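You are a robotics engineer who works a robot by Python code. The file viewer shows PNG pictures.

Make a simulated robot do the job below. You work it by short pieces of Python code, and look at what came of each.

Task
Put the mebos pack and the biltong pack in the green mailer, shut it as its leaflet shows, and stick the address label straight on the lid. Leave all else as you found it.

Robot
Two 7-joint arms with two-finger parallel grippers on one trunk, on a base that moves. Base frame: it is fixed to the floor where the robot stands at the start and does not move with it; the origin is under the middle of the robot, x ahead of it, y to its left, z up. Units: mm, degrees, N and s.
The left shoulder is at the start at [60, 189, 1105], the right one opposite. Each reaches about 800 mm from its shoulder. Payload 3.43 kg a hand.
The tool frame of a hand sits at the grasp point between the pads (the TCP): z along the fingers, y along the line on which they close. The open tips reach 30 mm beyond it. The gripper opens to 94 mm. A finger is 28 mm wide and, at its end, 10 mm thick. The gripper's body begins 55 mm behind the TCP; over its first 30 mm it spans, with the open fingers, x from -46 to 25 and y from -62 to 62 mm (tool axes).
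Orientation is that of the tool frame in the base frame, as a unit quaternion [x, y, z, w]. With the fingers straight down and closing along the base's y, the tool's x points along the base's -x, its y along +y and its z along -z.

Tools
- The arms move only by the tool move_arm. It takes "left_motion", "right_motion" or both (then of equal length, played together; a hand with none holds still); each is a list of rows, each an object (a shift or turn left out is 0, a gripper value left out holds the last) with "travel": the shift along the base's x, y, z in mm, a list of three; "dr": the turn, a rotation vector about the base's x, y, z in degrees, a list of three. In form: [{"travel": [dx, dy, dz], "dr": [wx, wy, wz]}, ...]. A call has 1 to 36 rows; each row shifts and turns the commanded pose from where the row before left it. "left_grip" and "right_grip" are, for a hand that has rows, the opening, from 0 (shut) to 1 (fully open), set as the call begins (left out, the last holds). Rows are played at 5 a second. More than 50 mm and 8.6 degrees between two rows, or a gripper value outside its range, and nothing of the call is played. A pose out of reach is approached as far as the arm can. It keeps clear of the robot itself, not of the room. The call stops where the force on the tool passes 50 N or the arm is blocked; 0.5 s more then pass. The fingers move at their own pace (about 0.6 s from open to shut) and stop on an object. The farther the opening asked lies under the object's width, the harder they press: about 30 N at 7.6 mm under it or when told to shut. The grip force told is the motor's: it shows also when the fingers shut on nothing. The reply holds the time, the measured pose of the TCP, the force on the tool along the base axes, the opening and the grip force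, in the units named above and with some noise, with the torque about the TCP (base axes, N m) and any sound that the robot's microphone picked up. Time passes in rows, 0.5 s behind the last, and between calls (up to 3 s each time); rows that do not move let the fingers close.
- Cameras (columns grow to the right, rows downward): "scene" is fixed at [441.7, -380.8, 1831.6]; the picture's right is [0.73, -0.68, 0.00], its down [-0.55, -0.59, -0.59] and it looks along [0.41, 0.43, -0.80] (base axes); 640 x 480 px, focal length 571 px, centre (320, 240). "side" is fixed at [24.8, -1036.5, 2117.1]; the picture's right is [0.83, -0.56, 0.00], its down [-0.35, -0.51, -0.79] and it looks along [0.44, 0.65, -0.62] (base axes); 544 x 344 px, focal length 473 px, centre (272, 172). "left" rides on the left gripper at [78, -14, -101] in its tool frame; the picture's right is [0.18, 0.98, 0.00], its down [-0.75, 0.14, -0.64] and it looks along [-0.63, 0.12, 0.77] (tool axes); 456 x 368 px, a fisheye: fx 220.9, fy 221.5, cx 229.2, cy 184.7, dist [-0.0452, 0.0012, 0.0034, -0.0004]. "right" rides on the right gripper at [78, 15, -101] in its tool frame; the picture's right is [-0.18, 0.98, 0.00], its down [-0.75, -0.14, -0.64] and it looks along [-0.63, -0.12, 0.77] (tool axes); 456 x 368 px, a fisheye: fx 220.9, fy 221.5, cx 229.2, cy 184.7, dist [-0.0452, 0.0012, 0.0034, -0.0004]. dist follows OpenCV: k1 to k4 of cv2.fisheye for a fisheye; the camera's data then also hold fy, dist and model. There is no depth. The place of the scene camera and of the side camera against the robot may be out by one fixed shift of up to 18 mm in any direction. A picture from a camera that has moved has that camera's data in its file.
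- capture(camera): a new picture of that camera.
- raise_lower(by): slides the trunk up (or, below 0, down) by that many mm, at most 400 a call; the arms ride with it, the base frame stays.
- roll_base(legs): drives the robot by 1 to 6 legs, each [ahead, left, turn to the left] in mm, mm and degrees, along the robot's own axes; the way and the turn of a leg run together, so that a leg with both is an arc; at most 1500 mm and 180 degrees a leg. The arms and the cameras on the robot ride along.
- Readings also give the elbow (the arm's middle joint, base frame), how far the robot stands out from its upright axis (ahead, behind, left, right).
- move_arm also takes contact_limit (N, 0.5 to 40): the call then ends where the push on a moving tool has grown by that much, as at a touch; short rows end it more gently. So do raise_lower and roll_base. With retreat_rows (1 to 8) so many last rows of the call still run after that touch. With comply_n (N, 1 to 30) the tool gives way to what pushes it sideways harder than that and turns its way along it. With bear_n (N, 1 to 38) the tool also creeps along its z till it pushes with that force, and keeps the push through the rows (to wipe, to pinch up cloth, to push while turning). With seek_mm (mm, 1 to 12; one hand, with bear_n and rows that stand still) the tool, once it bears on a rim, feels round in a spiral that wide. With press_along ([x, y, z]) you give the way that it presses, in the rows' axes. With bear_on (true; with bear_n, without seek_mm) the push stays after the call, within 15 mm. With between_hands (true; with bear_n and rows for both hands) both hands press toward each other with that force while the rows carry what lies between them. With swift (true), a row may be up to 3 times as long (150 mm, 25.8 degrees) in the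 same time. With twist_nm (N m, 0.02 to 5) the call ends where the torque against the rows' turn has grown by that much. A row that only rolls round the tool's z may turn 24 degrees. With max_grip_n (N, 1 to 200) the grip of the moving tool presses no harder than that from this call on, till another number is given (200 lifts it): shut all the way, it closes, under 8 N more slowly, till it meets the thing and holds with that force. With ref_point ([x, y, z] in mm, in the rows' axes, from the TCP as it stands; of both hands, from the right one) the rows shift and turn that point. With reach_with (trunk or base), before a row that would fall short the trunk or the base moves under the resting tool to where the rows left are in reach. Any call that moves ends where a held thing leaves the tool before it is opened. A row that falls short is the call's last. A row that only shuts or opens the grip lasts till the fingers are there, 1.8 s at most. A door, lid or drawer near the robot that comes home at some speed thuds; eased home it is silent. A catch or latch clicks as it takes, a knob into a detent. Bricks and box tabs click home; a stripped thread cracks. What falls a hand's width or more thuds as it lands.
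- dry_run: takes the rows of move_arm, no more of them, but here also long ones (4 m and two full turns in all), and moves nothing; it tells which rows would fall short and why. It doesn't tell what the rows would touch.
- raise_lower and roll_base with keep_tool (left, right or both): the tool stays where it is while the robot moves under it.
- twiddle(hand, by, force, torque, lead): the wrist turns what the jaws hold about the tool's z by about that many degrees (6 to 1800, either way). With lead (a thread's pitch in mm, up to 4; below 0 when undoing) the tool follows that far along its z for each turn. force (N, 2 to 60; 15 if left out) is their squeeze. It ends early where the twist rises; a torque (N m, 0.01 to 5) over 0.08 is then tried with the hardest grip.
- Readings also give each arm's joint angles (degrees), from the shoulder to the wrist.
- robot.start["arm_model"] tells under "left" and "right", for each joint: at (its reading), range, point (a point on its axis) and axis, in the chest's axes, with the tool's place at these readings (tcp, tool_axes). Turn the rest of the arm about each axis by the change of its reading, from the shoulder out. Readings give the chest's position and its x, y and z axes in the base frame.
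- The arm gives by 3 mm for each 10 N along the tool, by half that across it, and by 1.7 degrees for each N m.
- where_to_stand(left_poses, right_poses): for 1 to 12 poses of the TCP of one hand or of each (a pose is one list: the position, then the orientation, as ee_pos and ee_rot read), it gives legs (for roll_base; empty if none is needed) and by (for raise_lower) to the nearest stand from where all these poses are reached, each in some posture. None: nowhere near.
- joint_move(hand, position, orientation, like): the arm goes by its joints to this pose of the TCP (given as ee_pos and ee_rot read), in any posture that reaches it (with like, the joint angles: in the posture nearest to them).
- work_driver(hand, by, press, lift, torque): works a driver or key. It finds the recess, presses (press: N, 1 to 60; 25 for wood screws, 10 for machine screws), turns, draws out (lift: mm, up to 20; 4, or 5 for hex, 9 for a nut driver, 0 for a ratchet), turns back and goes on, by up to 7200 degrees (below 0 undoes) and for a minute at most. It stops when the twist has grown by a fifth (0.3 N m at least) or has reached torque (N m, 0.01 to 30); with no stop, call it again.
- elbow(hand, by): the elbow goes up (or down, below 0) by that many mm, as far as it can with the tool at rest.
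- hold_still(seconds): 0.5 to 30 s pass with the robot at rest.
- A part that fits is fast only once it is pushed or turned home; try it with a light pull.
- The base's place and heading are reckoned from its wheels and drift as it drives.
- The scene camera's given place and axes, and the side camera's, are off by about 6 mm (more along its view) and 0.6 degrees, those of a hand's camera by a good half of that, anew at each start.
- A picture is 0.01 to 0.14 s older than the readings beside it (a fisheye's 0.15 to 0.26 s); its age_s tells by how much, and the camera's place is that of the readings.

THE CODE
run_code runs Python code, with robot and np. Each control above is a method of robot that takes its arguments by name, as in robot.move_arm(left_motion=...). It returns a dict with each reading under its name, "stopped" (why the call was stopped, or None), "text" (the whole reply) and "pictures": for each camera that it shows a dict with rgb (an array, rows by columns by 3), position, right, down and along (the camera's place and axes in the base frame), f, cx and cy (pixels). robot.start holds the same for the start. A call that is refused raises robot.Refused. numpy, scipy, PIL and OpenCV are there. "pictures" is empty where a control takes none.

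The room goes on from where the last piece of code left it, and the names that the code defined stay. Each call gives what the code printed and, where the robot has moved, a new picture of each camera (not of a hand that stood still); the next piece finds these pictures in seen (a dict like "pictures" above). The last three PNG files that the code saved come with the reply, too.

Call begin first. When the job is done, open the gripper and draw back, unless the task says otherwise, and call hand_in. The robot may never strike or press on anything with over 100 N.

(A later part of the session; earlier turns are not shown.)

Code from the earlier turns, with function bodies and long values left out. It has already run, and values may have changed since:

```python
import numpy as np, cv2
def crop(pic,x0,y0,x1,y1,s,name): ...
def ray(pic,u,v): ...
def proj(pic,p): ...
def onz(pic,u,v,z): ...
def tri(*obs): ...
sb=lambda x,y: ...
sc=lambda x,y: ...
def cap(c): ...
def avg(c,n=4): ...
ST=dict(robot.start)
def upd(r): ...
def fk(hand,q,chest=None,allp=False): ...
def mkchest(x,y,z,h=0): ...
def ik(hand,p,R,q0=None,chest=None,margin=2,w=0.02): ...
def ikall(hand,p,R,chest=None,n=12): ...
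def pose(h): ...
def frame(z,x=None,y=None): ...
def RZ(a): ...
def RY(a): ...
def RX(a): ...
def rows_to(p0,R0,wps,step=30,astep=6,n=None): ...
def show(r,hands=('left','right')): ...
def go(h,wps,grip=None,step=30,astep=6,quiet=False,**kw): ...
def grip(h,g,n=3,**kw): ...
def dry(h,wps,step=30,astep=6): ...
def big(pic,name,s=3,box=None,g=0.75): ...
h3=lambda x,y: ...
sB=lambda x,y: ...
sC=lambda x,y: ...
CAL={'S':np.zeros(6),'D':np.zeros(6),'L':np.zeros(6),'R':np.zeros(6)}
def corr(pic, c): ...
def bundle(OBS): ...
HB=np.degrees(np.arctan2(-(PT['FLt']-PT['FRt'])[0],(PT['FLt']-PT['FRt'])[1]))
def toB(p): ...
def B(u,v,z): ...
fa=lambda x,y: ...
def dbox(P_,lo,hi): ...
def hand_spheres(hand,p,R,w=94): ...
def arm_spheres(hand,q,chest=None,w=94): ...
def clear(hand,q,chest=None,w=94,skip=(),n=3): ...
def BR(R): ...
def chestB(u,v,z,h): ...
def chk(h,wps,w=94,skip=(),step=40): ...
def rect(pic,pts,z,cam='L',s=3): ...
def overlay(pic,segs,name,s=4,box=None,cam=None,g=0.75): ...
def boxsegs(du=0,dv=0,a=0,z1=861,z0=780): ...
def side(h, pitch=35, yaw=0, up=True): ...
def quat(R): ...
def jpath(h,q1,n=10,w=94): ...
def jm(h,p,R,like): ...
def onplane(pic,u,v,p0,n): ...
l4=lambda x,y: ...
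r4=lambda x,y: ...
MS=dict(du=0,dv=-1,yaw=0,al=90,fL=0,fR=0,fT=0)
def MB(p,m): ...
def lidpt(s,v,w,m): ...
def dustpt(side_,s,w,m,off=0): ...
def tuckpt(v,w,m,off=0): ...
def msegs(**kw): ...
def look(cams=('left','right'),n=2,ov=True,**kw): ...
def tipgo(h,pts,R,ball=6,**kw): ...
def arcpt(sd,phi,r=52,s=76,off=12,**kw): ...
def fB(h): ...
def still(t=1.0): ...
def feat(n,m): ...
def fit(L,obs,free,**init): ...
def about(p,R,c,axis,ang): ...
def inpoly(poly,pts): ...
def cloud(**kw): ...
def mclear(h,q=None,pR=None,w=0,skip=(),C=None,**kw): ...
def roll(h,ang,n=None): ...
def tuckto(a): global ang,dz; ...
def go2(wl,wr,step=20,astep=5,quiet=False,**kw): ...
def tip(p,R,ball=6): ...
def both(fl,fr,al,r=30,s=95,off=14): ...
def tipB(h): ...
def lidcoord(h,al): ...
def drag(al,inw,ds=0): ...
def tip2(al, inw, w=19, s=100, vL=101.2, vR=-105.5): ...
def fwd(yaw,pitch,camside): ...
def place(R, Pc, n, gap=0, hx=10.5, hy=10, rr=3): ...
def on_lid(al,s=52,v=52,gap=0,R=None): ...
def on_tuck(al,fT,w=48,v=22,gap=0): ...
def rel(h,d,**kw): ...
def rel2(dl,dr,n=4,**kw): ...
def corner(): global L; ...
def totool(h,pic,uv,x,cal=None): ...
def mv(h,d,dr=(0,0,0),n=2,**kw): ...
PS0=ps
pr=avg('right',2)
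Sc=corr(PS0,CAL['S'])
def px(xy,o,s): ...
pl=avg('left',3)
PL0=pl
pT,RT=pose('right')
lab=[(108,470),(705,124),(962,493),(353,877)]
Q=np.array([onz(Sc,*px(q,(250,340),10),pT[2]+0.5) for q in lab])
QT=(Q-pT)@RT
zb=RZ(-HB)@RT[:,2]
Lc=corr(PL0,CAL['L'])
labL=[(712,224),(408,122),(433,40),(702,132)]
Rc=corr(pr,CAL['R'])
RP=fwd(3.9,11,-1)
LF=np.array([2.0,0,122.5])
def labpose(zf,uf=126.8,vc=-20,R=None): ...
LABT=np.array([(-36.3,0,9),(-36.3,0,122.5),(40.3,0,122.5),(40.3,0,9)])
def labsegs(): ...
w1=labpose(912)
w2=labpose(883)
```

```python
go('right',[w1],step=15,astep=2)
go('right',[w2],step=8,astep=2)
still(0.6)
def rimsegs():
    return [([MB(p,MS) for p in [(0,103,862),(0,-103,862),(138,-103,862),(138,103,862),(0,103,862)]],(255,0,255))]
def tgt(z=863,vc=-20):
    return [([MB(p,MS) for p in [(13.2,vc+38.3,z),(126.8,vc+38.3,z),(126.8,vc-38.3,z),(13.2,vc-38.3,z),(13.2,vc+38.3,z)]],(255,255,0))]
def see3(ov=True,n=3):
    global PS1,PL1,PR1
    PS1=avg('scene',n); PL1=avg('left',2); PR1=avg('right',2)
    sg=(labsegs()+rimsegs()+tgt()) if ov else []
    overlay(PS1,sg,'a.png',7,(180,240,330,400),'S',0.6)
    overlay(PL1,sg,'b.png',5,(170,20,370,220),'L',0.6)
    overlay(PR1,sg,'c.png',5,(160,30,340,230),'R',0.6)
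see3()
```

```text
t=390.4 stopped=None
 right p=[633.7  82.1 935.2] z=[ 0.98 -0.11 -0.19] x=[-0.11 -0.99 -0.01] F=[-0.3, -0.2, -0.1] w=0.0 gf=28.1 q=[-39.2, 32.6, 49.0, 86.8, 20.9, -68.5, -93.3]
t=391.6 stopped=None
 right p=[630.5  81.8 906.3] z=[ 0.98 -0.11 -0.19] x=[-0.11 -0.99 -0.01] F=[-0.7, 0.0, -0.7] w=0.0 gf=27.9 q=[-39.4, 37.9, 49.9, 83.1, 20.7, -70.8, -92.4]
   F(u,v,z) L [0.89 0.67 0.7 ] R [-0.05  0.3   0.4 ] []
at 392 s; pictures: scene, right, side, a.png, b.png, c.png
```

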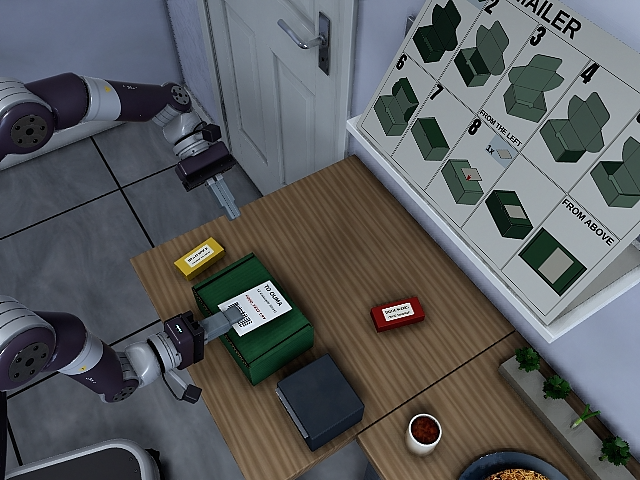

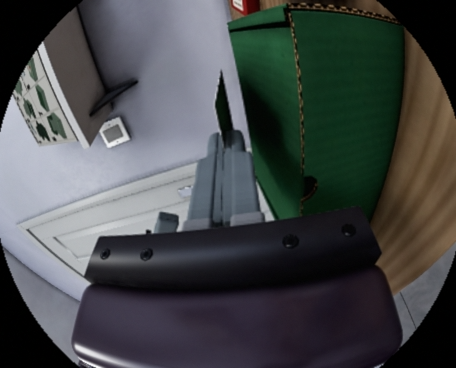

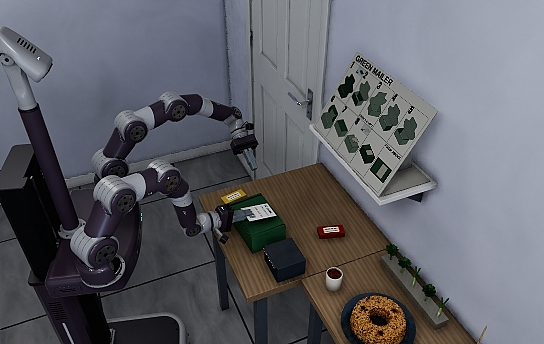

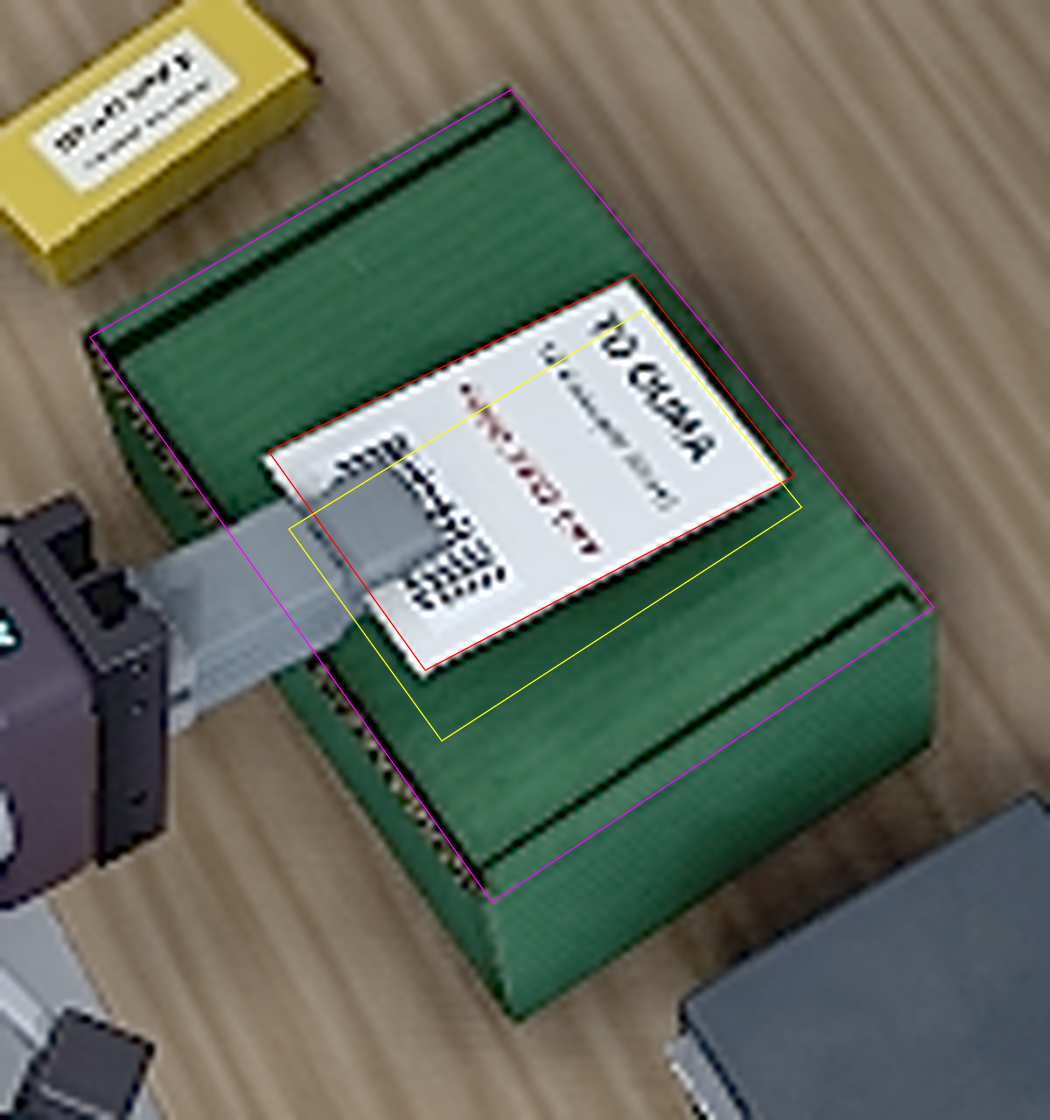

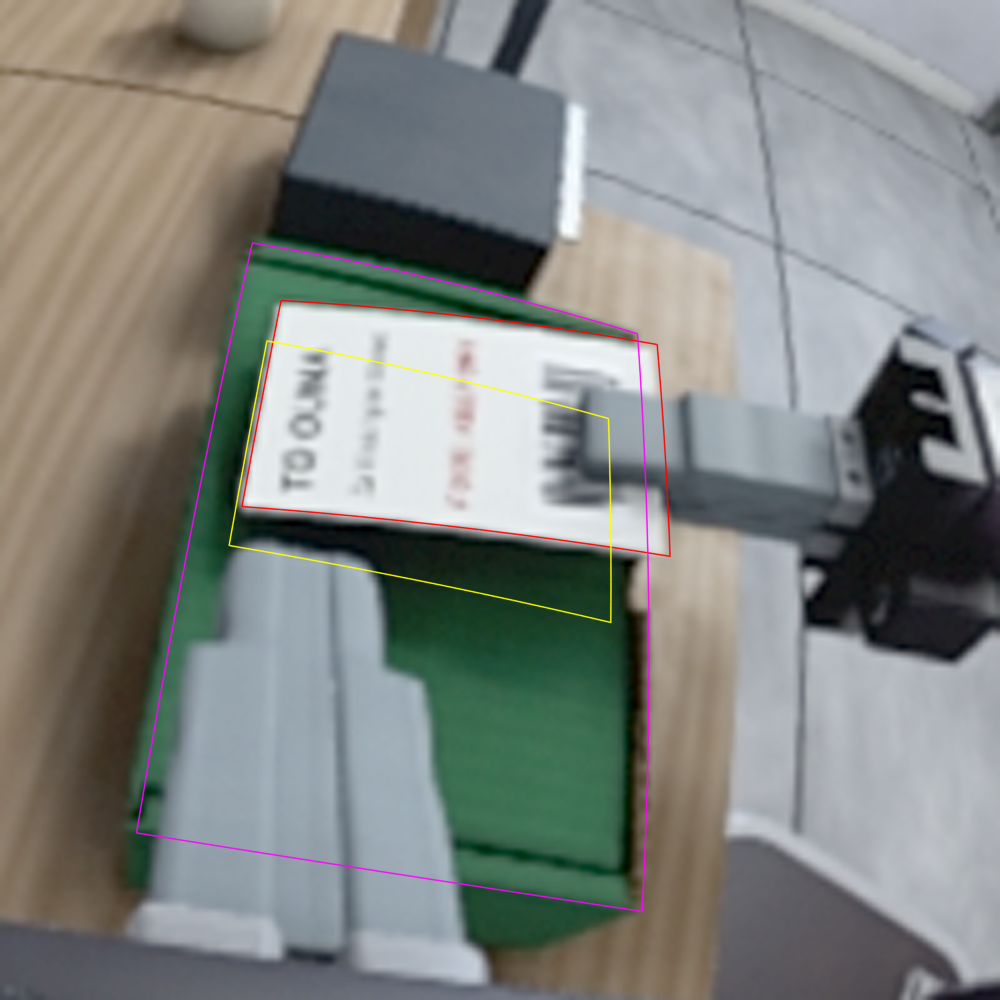

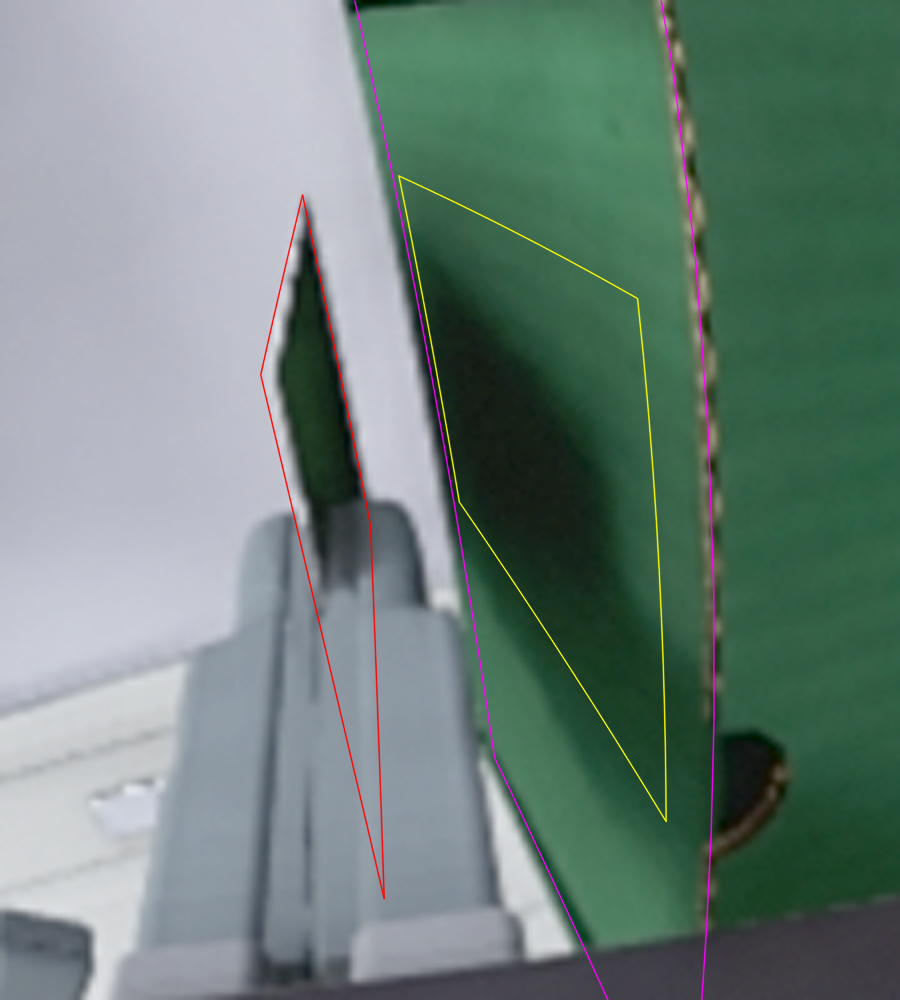

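```python
go('right',[labpose(870,uf=128)],step=4,astep=2)
still(0.6)
see3()
from scipy.ndimage import map_coordinates
def edgefit(pic,cam,A,Bp,n_plane,inward,span=5,N=40,t0=.08,t1=.92,skip=None,ch=0,sign=1):
    # sub-pixel edge between 3D points A,Bp lying in a plane; inward = 3D unit dir to the bright side
    c=corr(pic,CAL[cam]); im=pic['rgb'][...,ch].astype(float); out=[]
    for t in np.linspace(t0,t1,N):
        if skip and skip[0]<t<skip[1]: continue
        P=A+(Bp-A)*t; s=np.linspace(-span,span,81)
        uv=proj(c,P+s[:,None]*inward); val=map_coordinates(im,[uv[:,1],uv[:,0]],order=1)
        g=np.gradient(val)*sign; g=np.clip(g-0.3*g.max(),0,None); out.append((t*np.linalg.norm(Bp-A),(g*s).sum()/g.sum()))
    out=np.array(out); k,b=np.polyfit(out[:,0],out[:,1],1)
    return np.degrees(np.arctan(k)), out[:,1].mean(), np.std(out[:,1]-k*out[:,0]-b)
p_,R_=pose('right'); Q=p_+LABT@R_.T
print('left edge',edgefit(PS1,'S',Q[0],Q[1],None,R_[:,0]))
print('right edge',edgefit(PS1,'S',Q[3],Q[2],None,-R_[:,0]))
print('far edge',edgefit(PS1,'S',Q[1],Q[2],None,-R_[:,2]))
zb=RZ(-HB)@R_[:,2]; print('hand yaw',np.degrees(np.arctan2(zb[1],zb[0])), 'pitch',np.degrees(np.arcsin(zb[2])), 'roll',np.degrees(R_[2,0]))
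uL=RZ(HB+MS['yaw'])@np.array([1.,0,0]); vL=RZ(HB+MS['yaw'])@np.array([0,1.,0])
print('box back edge',edgefit(PS0,'S',MB((138,90,863),MS),MB((138,-90,863),MS),None,uL))
print('box left edge',edgefit(PS0,'S',MB((0,103,862),MS),MB((138,103,862),MS),None,vL,span=4))
print('box front bottom',edgefit(PS0,'S',MB((0,100,780),MS),MB((0,-100,780),MS),None,-uL,span=7))
print('box right gap',edgefit(PS0,'S',MB((8,-92,862),MS),MB((130,-92,862),MS),None,vL,span=4,ch=1))
```

```text
t=393.4 stopped=None
 right p=[634.8  83.3 892.7] z=[ 0.97 -0.11 -0.19] x=[-0.12 -0.99 -0.01] F=[-0.1, 0.8, 0.2] w=0.0 gf=27.6 q=[-39.6, 40.6, 49.5, 81.0, 21.3, -70.7, -92.7]
   F(u,v,z) L [-0.92 -1.08 -0.1 ] R [-0.09  0.49 -0.1 ] []
left edge (np.float64(-0.14887535202697644), np.float64(0.989447250440924), np.float64(0.21422472245383115))
right edge (np.float64(0.20165012573178673), np.float64(-0.6784592406966731), np.float64(0.21851534889829358))
far edge (np.float64(-0.2735498683638728), np.float64(3.9103493269805774), np.float64(0.17196747855736766))
hand yaw 3.6269162186947104 pitch -11.121060567983058 roll -0.4347035989649019
box back edge (np.float64(0.11755359612255543), np.float64(0.9219673316721846), np.float64(0.9817764294086645))
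box left edge (np.float64(0.7953857543251149), np.float64(2.2669676173162854), np.float64(0.822002966038191))
box front bottom (np.float64(0.34140359359465333), np.float64(2.8935577308150493), np.float64(0.522083079202779))
box right gap (np.float64(0.3637786390612228), np.float64(0.11635484912073787), np.float64(0.25800712075683546))
at 394 s; pictures: scene, right, side, a.png, b.png, c.png
```

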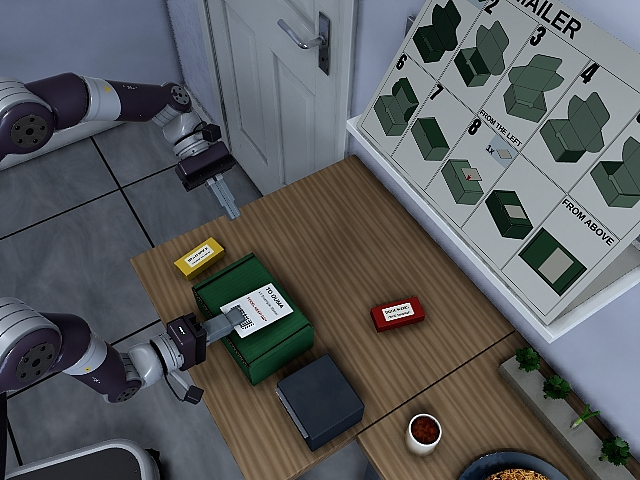

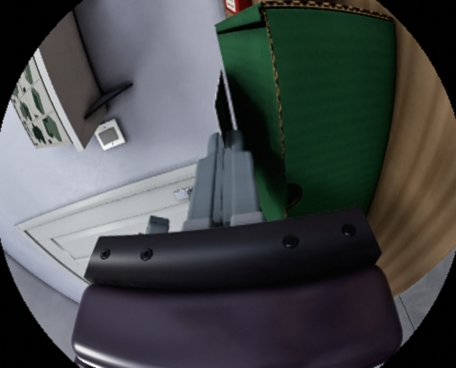

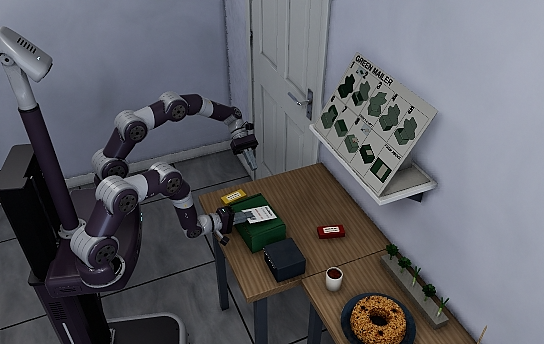

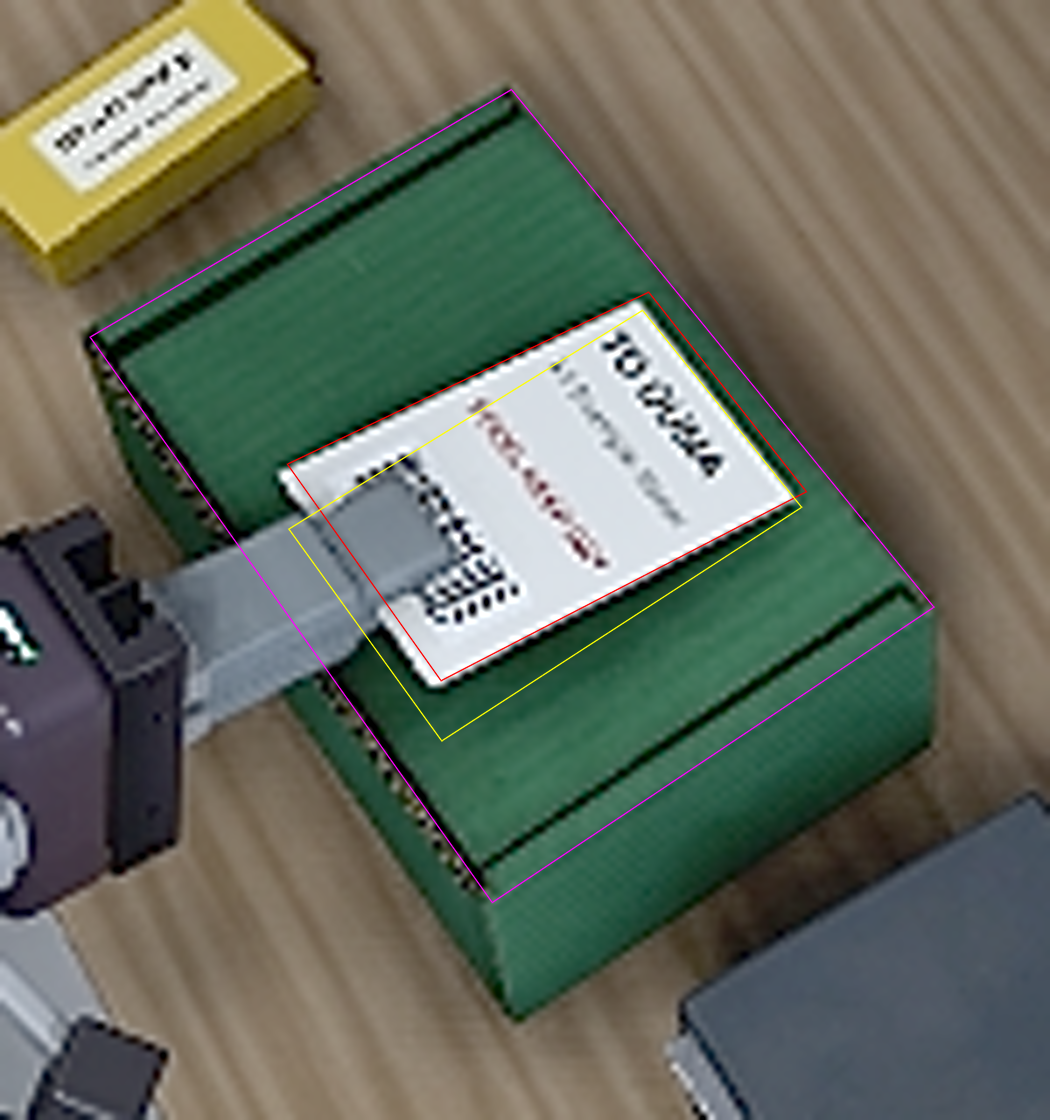

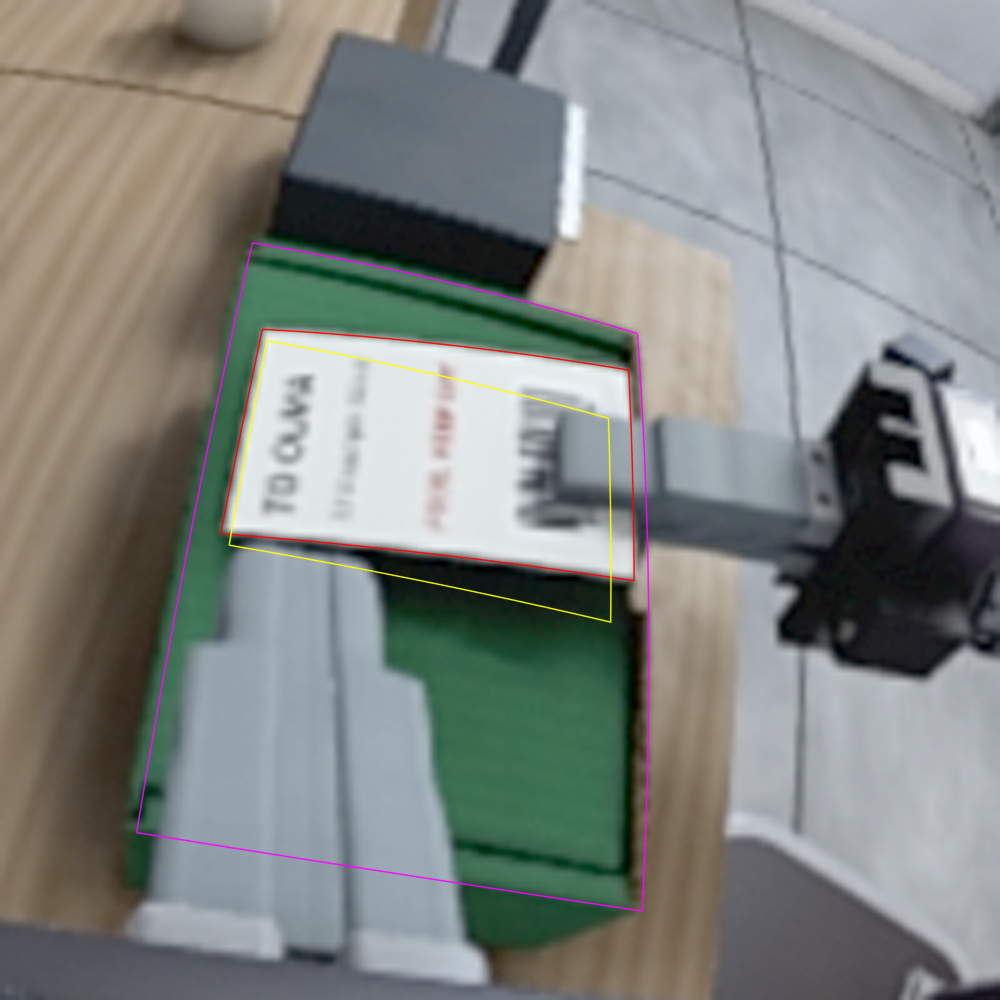

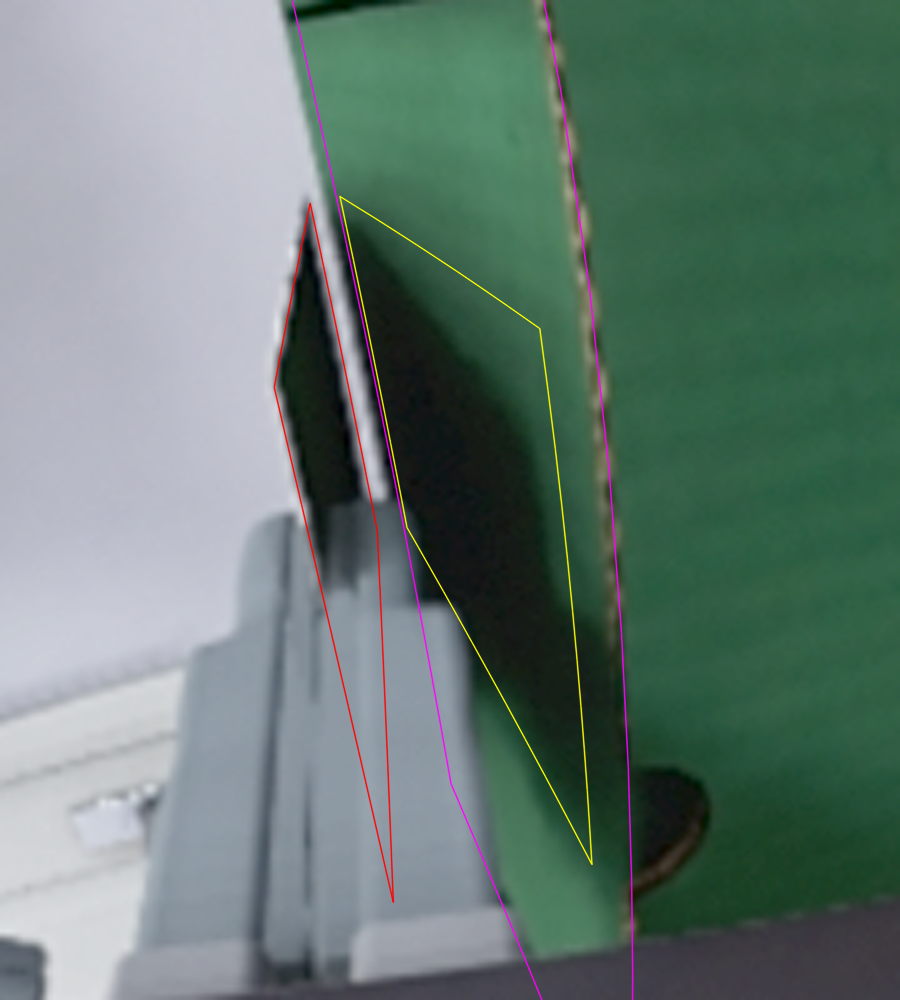

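```python
p_,R_=pose('right')
r=mv('right',(0,-1.0,0),dr=(0.3,0,0.5),n=2)
r=mv('right',(0,0,-4),n=4,contact_limit=3)
still(0.8)
print(ST['right_moment'])
see3(False)
p_,R_=pose('right'); print(toB(p_+R_@LF))
```

```text
t=394.9 stopped=None
 right p=[634.6  80.8 893.3] z=[ 0.97 -0.1  -0.2 ] x=[-0.11 -0.99 -0.01] F=[0.3, 0.6, -0.4] w=0.0 gf=28.6 q=[-39.0, 40.1, 49.6, 81.4, 20.1, -70.2, -92.3]
t=395.9 stopped=None
 right p=[633.4  82.7 889.5] z=[ 0.97 -0.1  -0.2 ] x=[-0.11 -0.99 -0.01] F=[0.1, 0.1, 1.0] w=0.0 gf=28.0 q=[-39.1, 41.1, 49.6, 80.7, 20.2, -70.6, -92.3]
   F(u,v,z) L [-0.26 -0.25  0.  ] R [-0.86  0.25  1.6 ] []
[-0.05, -0.12, -0.04]
[151.71 -15.86 865.36]
at 397 s; pictures: scene, right, side, a.png, b.png, c.png
```

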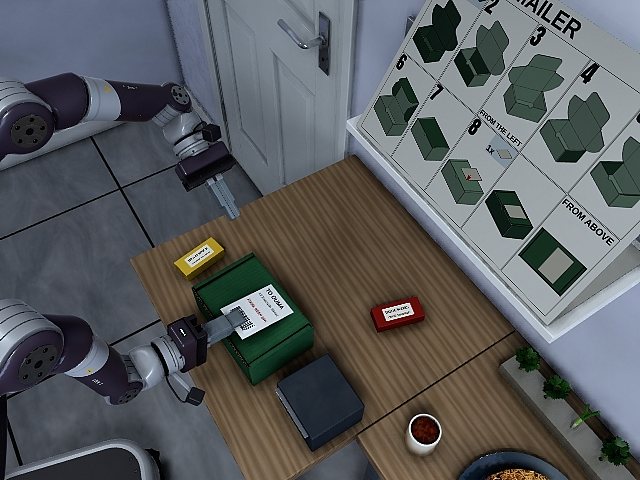

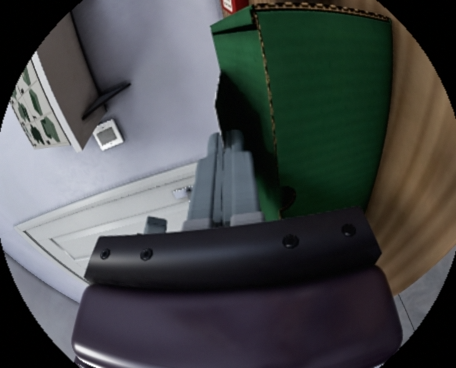

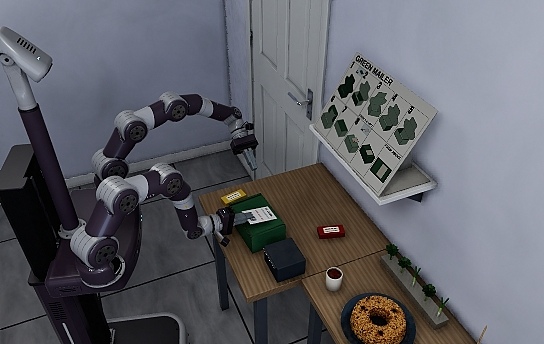

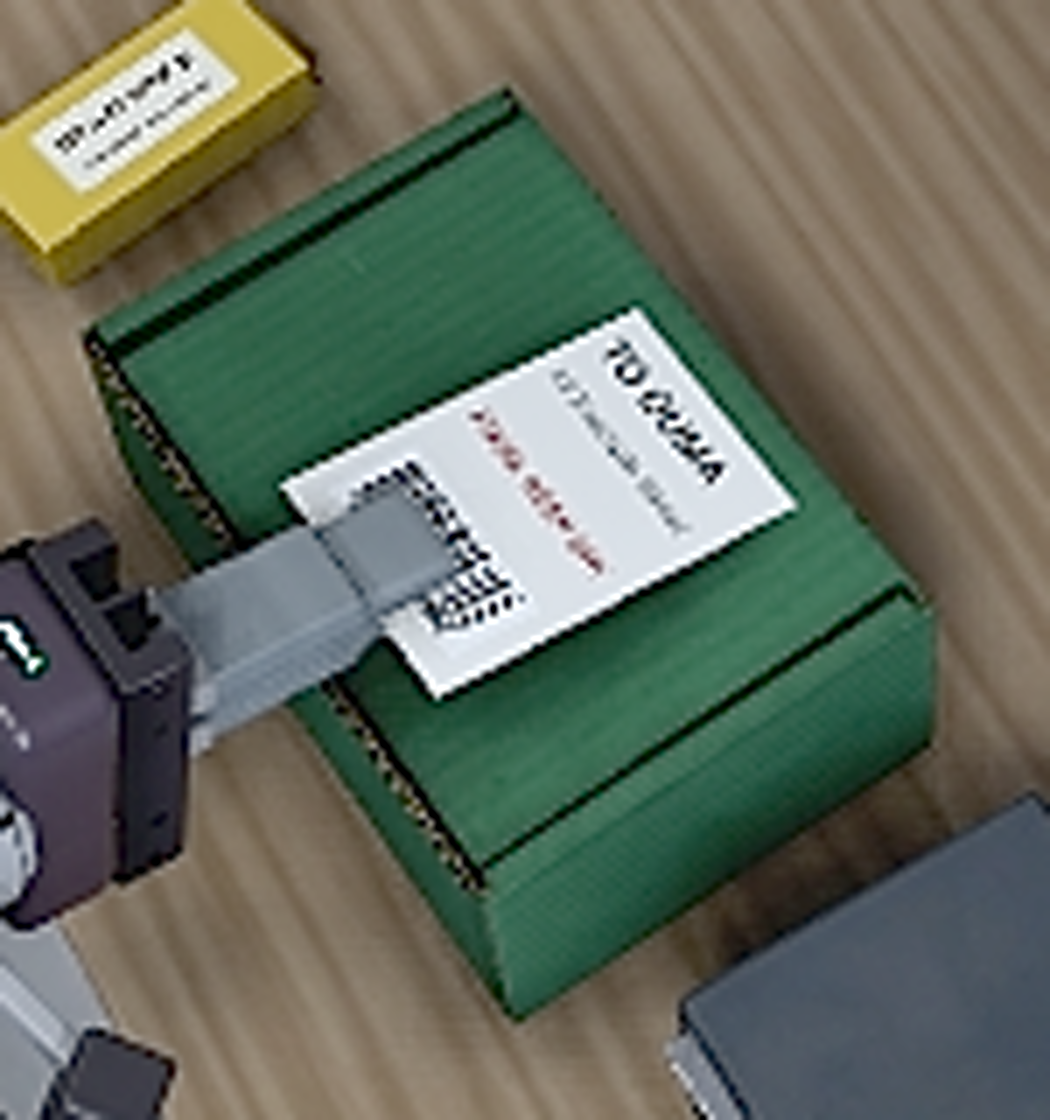

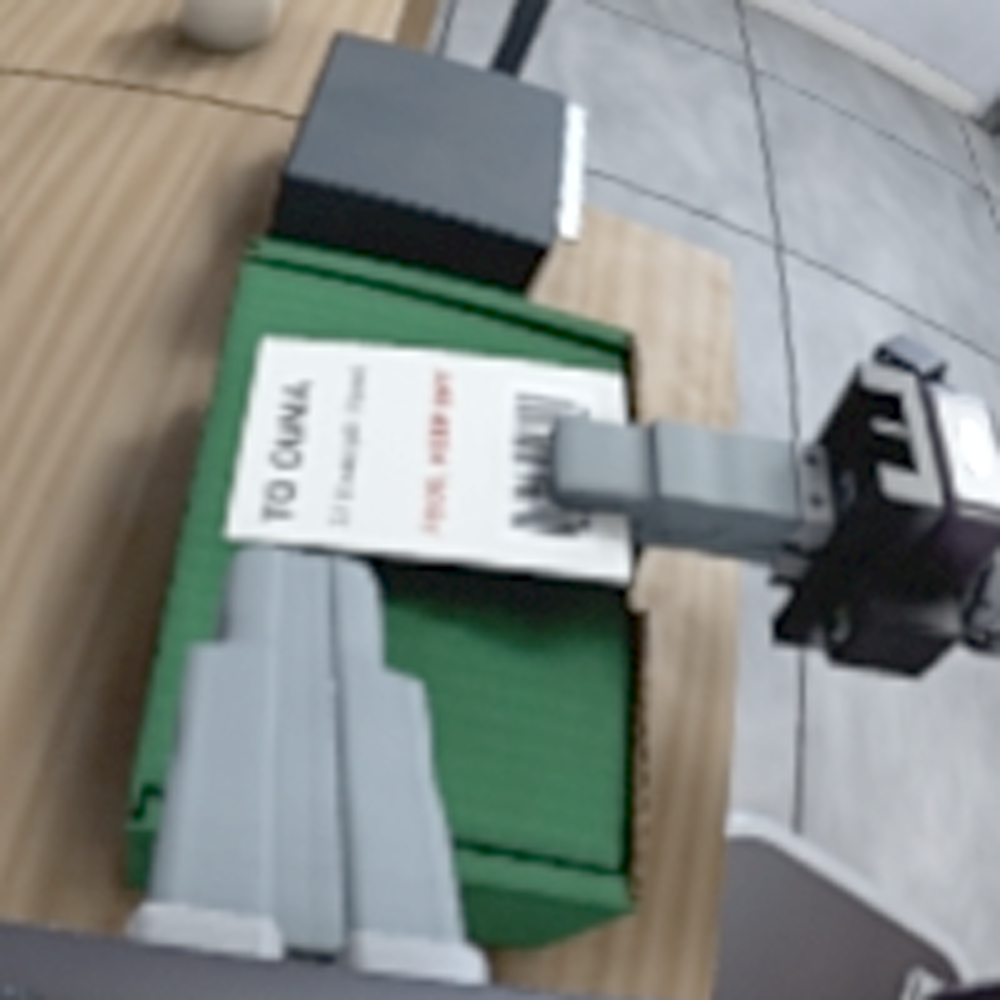

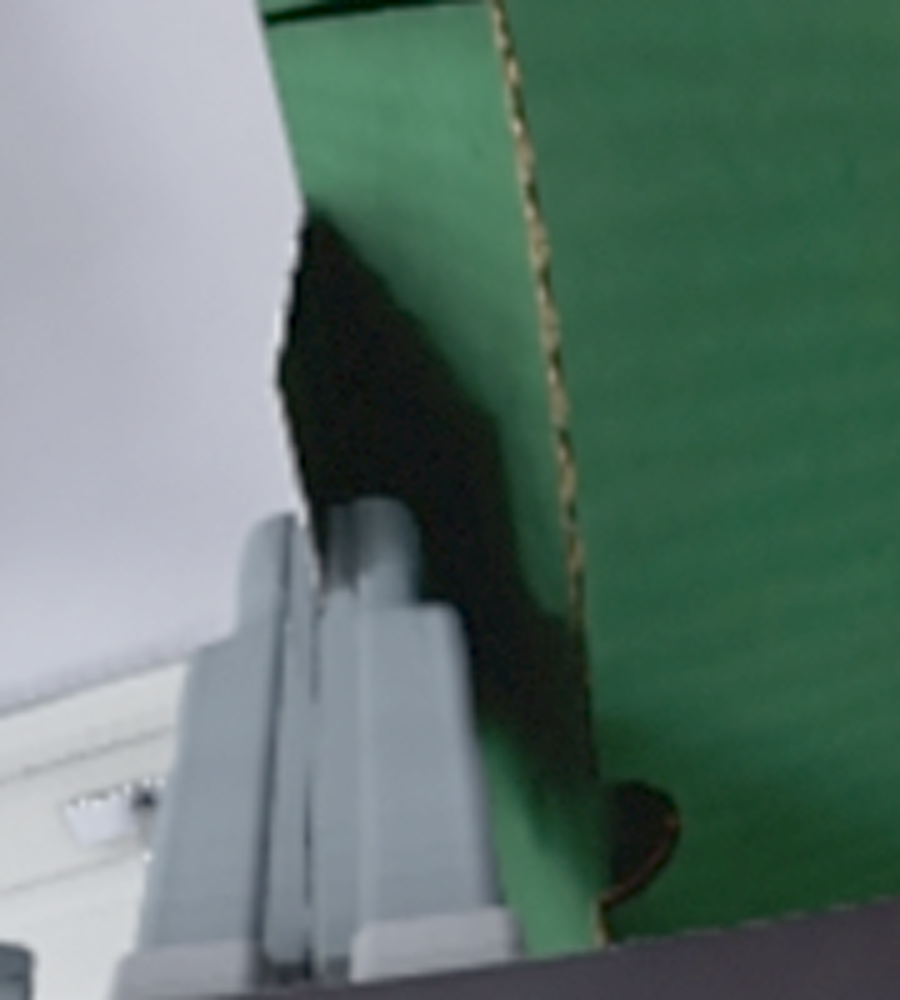

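```python
p_,R_=pose('right'); nlab=-R_[:,1]; print(nlab)
Pc=p_+R_@np.array([2.0,0,122.5-9])
for pit in (45,50):
    RLP=side('left',pit,8)
    a=place(RLP,Pc,nlab,0); print(pit,toB(a[0]))
    up=np.array([0,0,1.])
    chk('left',[(a[0]+up*60,RLP),(a[0]+up*12,RLP)],0,skip=('box',))
    dry('left',[(a[0]+up*60,RLP),(a[0]-up*3,RLP)])
```

```text
[ 0.19 -0.04  0.98]
45 [147.27  -2.07 894.46]
worst (99, 'table', 'hand', array([147.,  -2., 906.])) end q [   9.9   49.4   30.8   51.5 -121.3  -53.5 -115.6]
every row is in reach
50 [147.58  -4.23 895.56]
worst (99, 'table', 'hand', array([148.,  -4., 908.])) end q [   8.2   48.9   29.4   51.7 -127.7  -51.6 -109.3]
every row is in reach
at 397 s; pictures: scene, side
```

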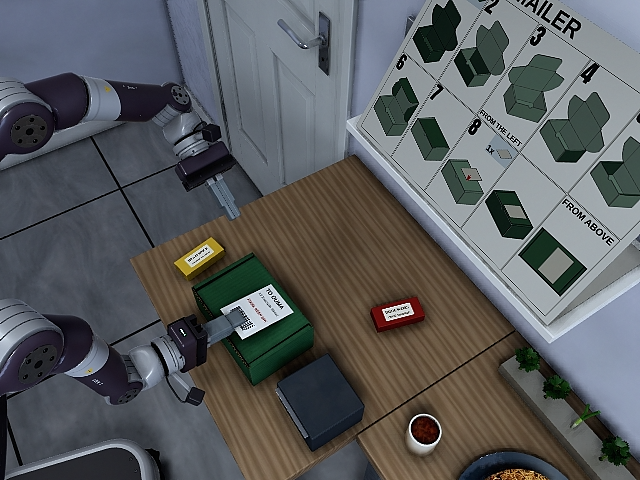

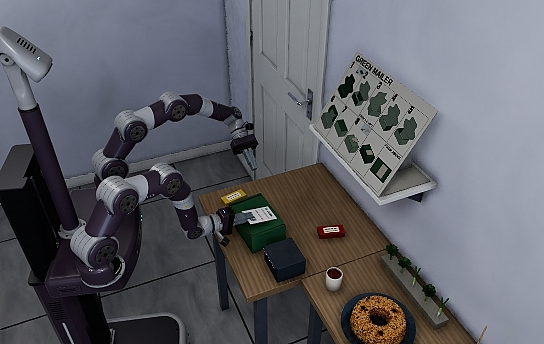

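```python
RLP=side('left',45,6); aP=place(RLP,Pc,nlab,0)
go('left',[(aP[0]+up*60,RLP)],step=15,astep=3)
go('left',[(aP[0]+up*12,RLP)],step=10,astep=3)
still(0.8); print(ST['right_moment'],ST['right_ee_pos'])
see3(False)
```

```text
t=399.5 stopped=None
 left p=[752.9  82.8 954. ] z=[-0.05 -0.71 -0.7 ] x=[-0.05 -0.7   0.71] F=[-0.6, -0.2, 0.3] w=0.0 gf=20.8 q=[10.2, 44.8, 28.8, 53.1, -124.6, -57.8, -112.0]
t=401.0 stopped=None
 left p=[752.3  81.9 906.4] z=[-0.05 -0.7  -0.71] x=[-0.06 -0.71  0.71] F=[-0.3, 1.0, 0.3] w=0.0 gf=21.0 q=[10.0, 49.7, 30.5, 50.9, -122.4, -55.0, -116.3]
   F(u,v,z) L [-0.69 -0.13  0.6 ] R [-0.37  0.34  2.3 ] []
[-0.07, -0.14, -0.01] [633.3, 82.7, 889.4]
at 402 s; pictures: scene, left, side, a.png, b.png, c.png
```

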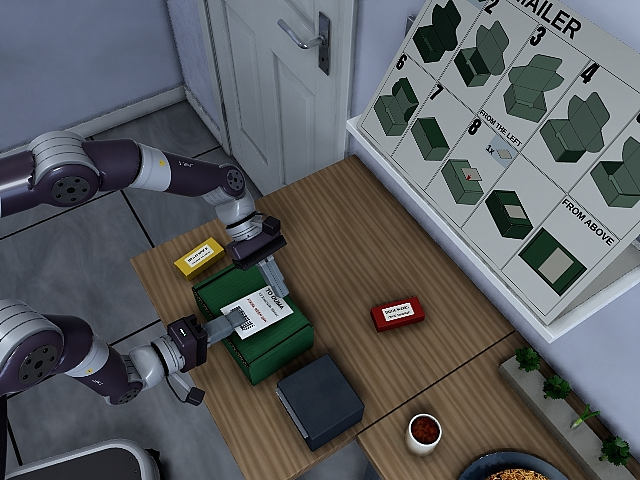

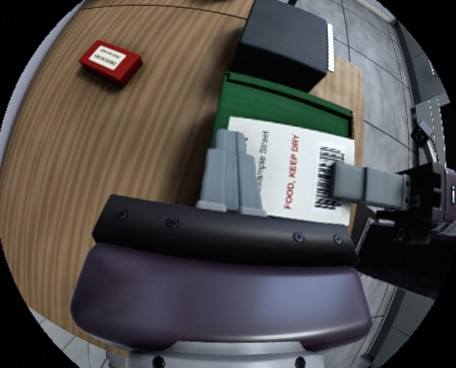

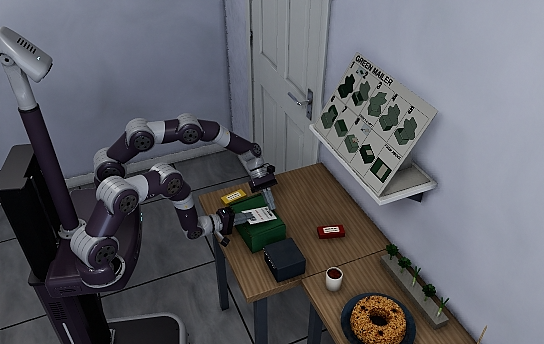

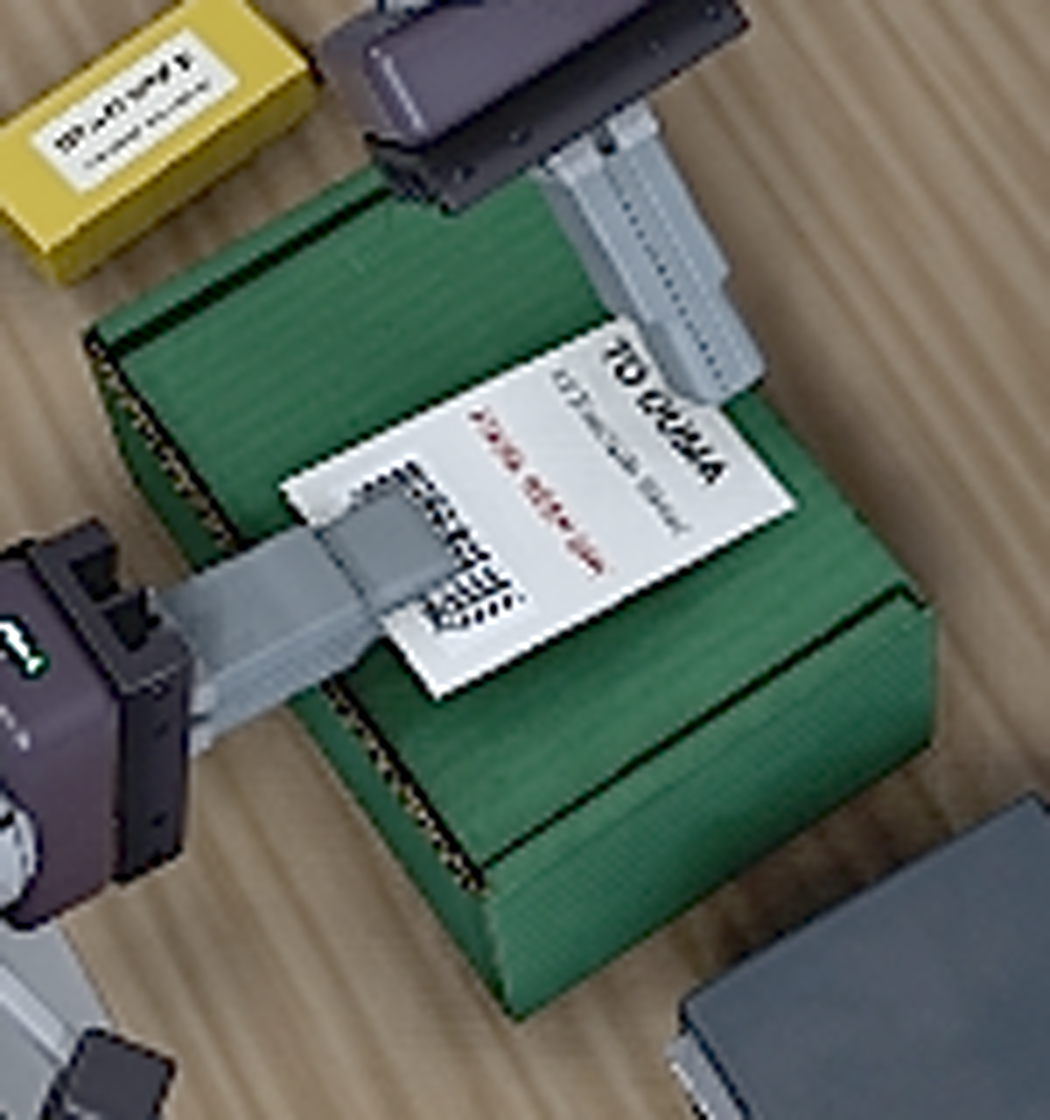

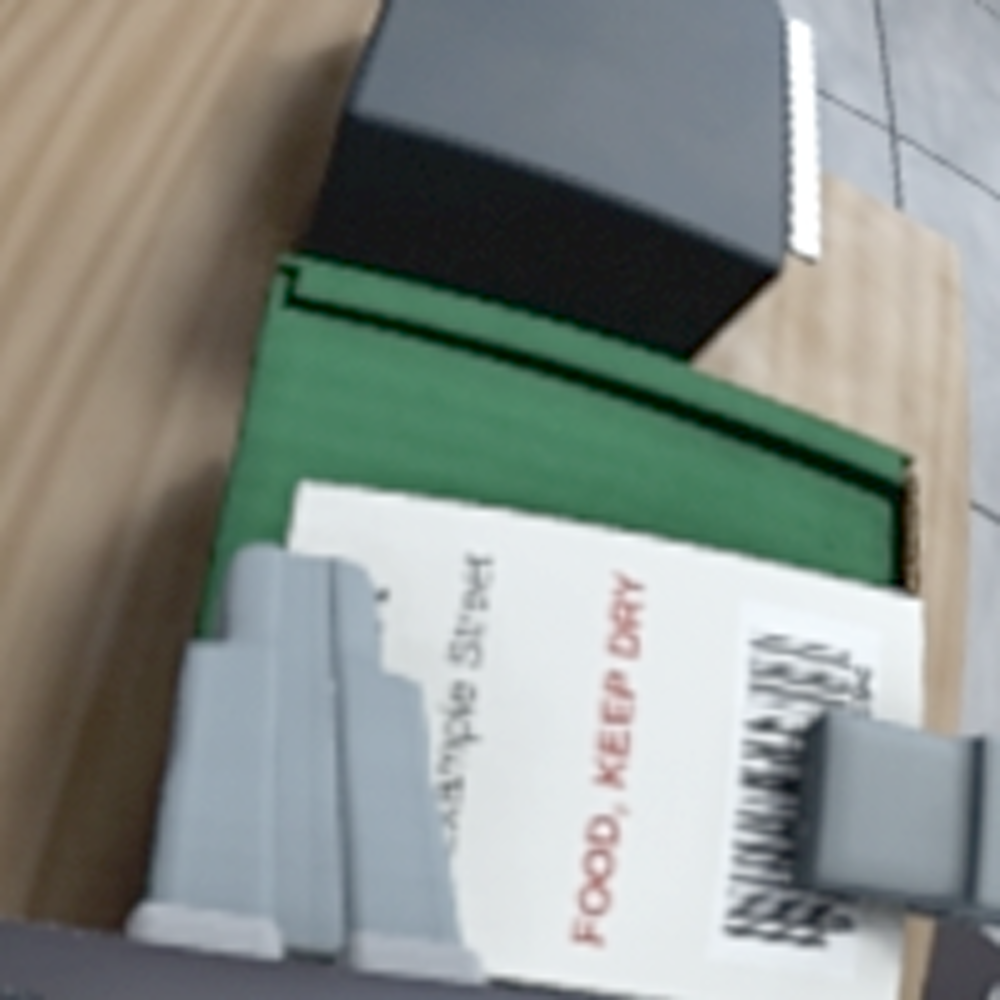

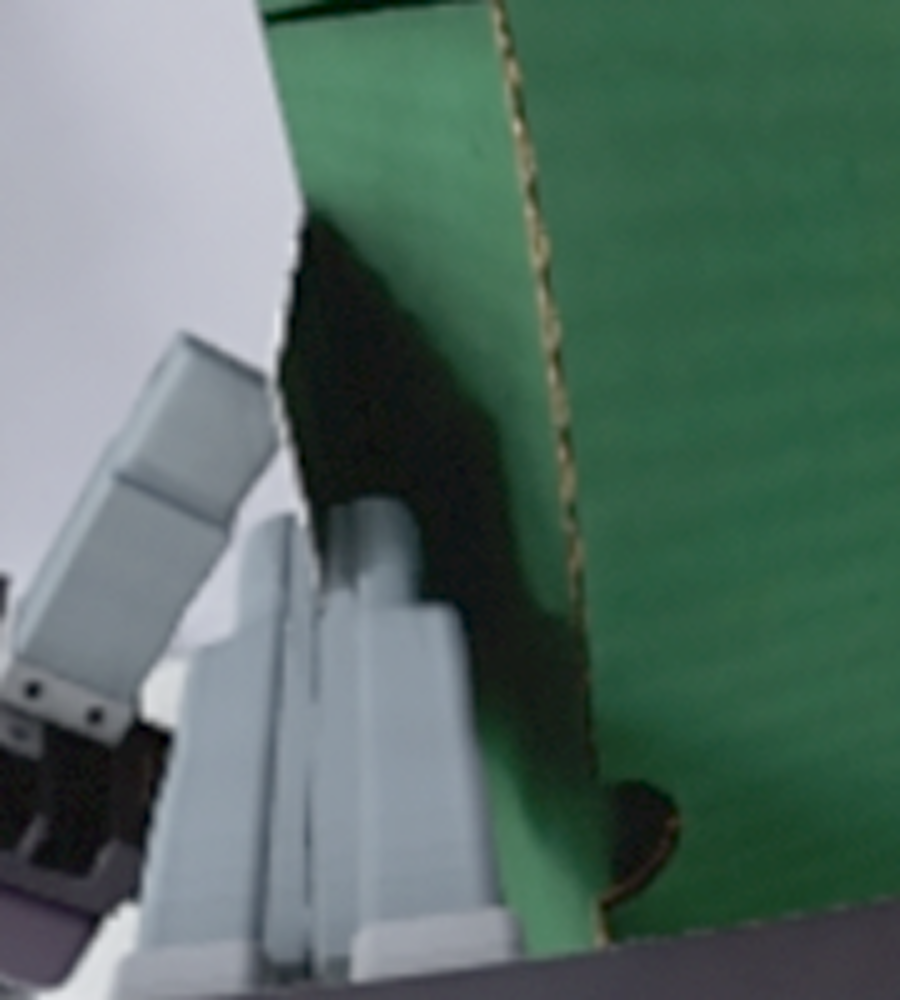

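```python
r=mv('left',(-1.5,0,-7),n=3)
r=mv('left',(0,0,-8),n=10,contact_limit=2.5)
still(0.6)
r=upd(robot.move_arm(left_motion=[{'travel':[0,0,0]}]*6,bear_n=4,press_along=[0,0,-1],bear_on=True)); show(r,('left','right'))
still(1.0); print(ST['right_moment'],ST['left_moment'],toB(pose('left')[0]),toB(aP[0]))
see3(False)
```

```text
t=402.6 stopped=None
 left p=[750.3  81.9 900.9] z=[-0.05 -0.7  -0.71] x=[-0.06 -0.71  0.71] F=[0.3, 0.9, 0.5] w=0.0 gf=20.6 q=[10.0, 50.3, 30.8, 50.8, -121.9, -54.5, -117.2]
t=404.0 stopped=stopped in row 4 (left hand): the force on the tool changed by as much as was asked; the commanded pose now lies on the row's line, as far along as the tool got
 left p=[748.9  82.4 898.7] z=[-0.05 -0.71 -0.71] x=[-0.06 -0.7   0.71] F=[0.2, -0.9, 0.8] w=0.0 gf=20.4 q=[10.0, 50.5, 30.9, 50.7, -121.8, -54.5, -117.3]
   F(u,v,z) L [ 0.58 -0.4   1.3 ] R [-0.29 -0.66  0.6 ] []
t=405.9 stopped=None
 left p=[749.1  82.6 899.7] z=[-0.05 -0.71 -0.71] x=[-0.06 -0.7   0.71] F=[-1.4, 0.4, 3.6] w=0.0 gf=20.4 q=[10.0, 50.9, 30.6, 50.4, -121.9, -54.7, -117.1]
 right p=[633.5  82.7 889.3] z=[ 0.98 -0.1  -0.2 ] x=[-0.11 -0.99 -0.01] F=[-0.1, -0.4, 0.2] w=0.0 gf=28.0 q=[-39.2, 41.2, 49.5, 80.6, 20.3, -70.5, -92.6]
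   F(u,v,z) L [-1.87  0.78  5.3 ] R [ 1.35 -0.16 -0.3 ] []
[-0.15, -0.06, 0.01] [-0.04, 0.07, -0.02] [145.71  -2.34 899.8 ] [147.79  -2.21 894.46]
at 407 s; pictures: scene, left, side, a.png, b.png, c.png
```

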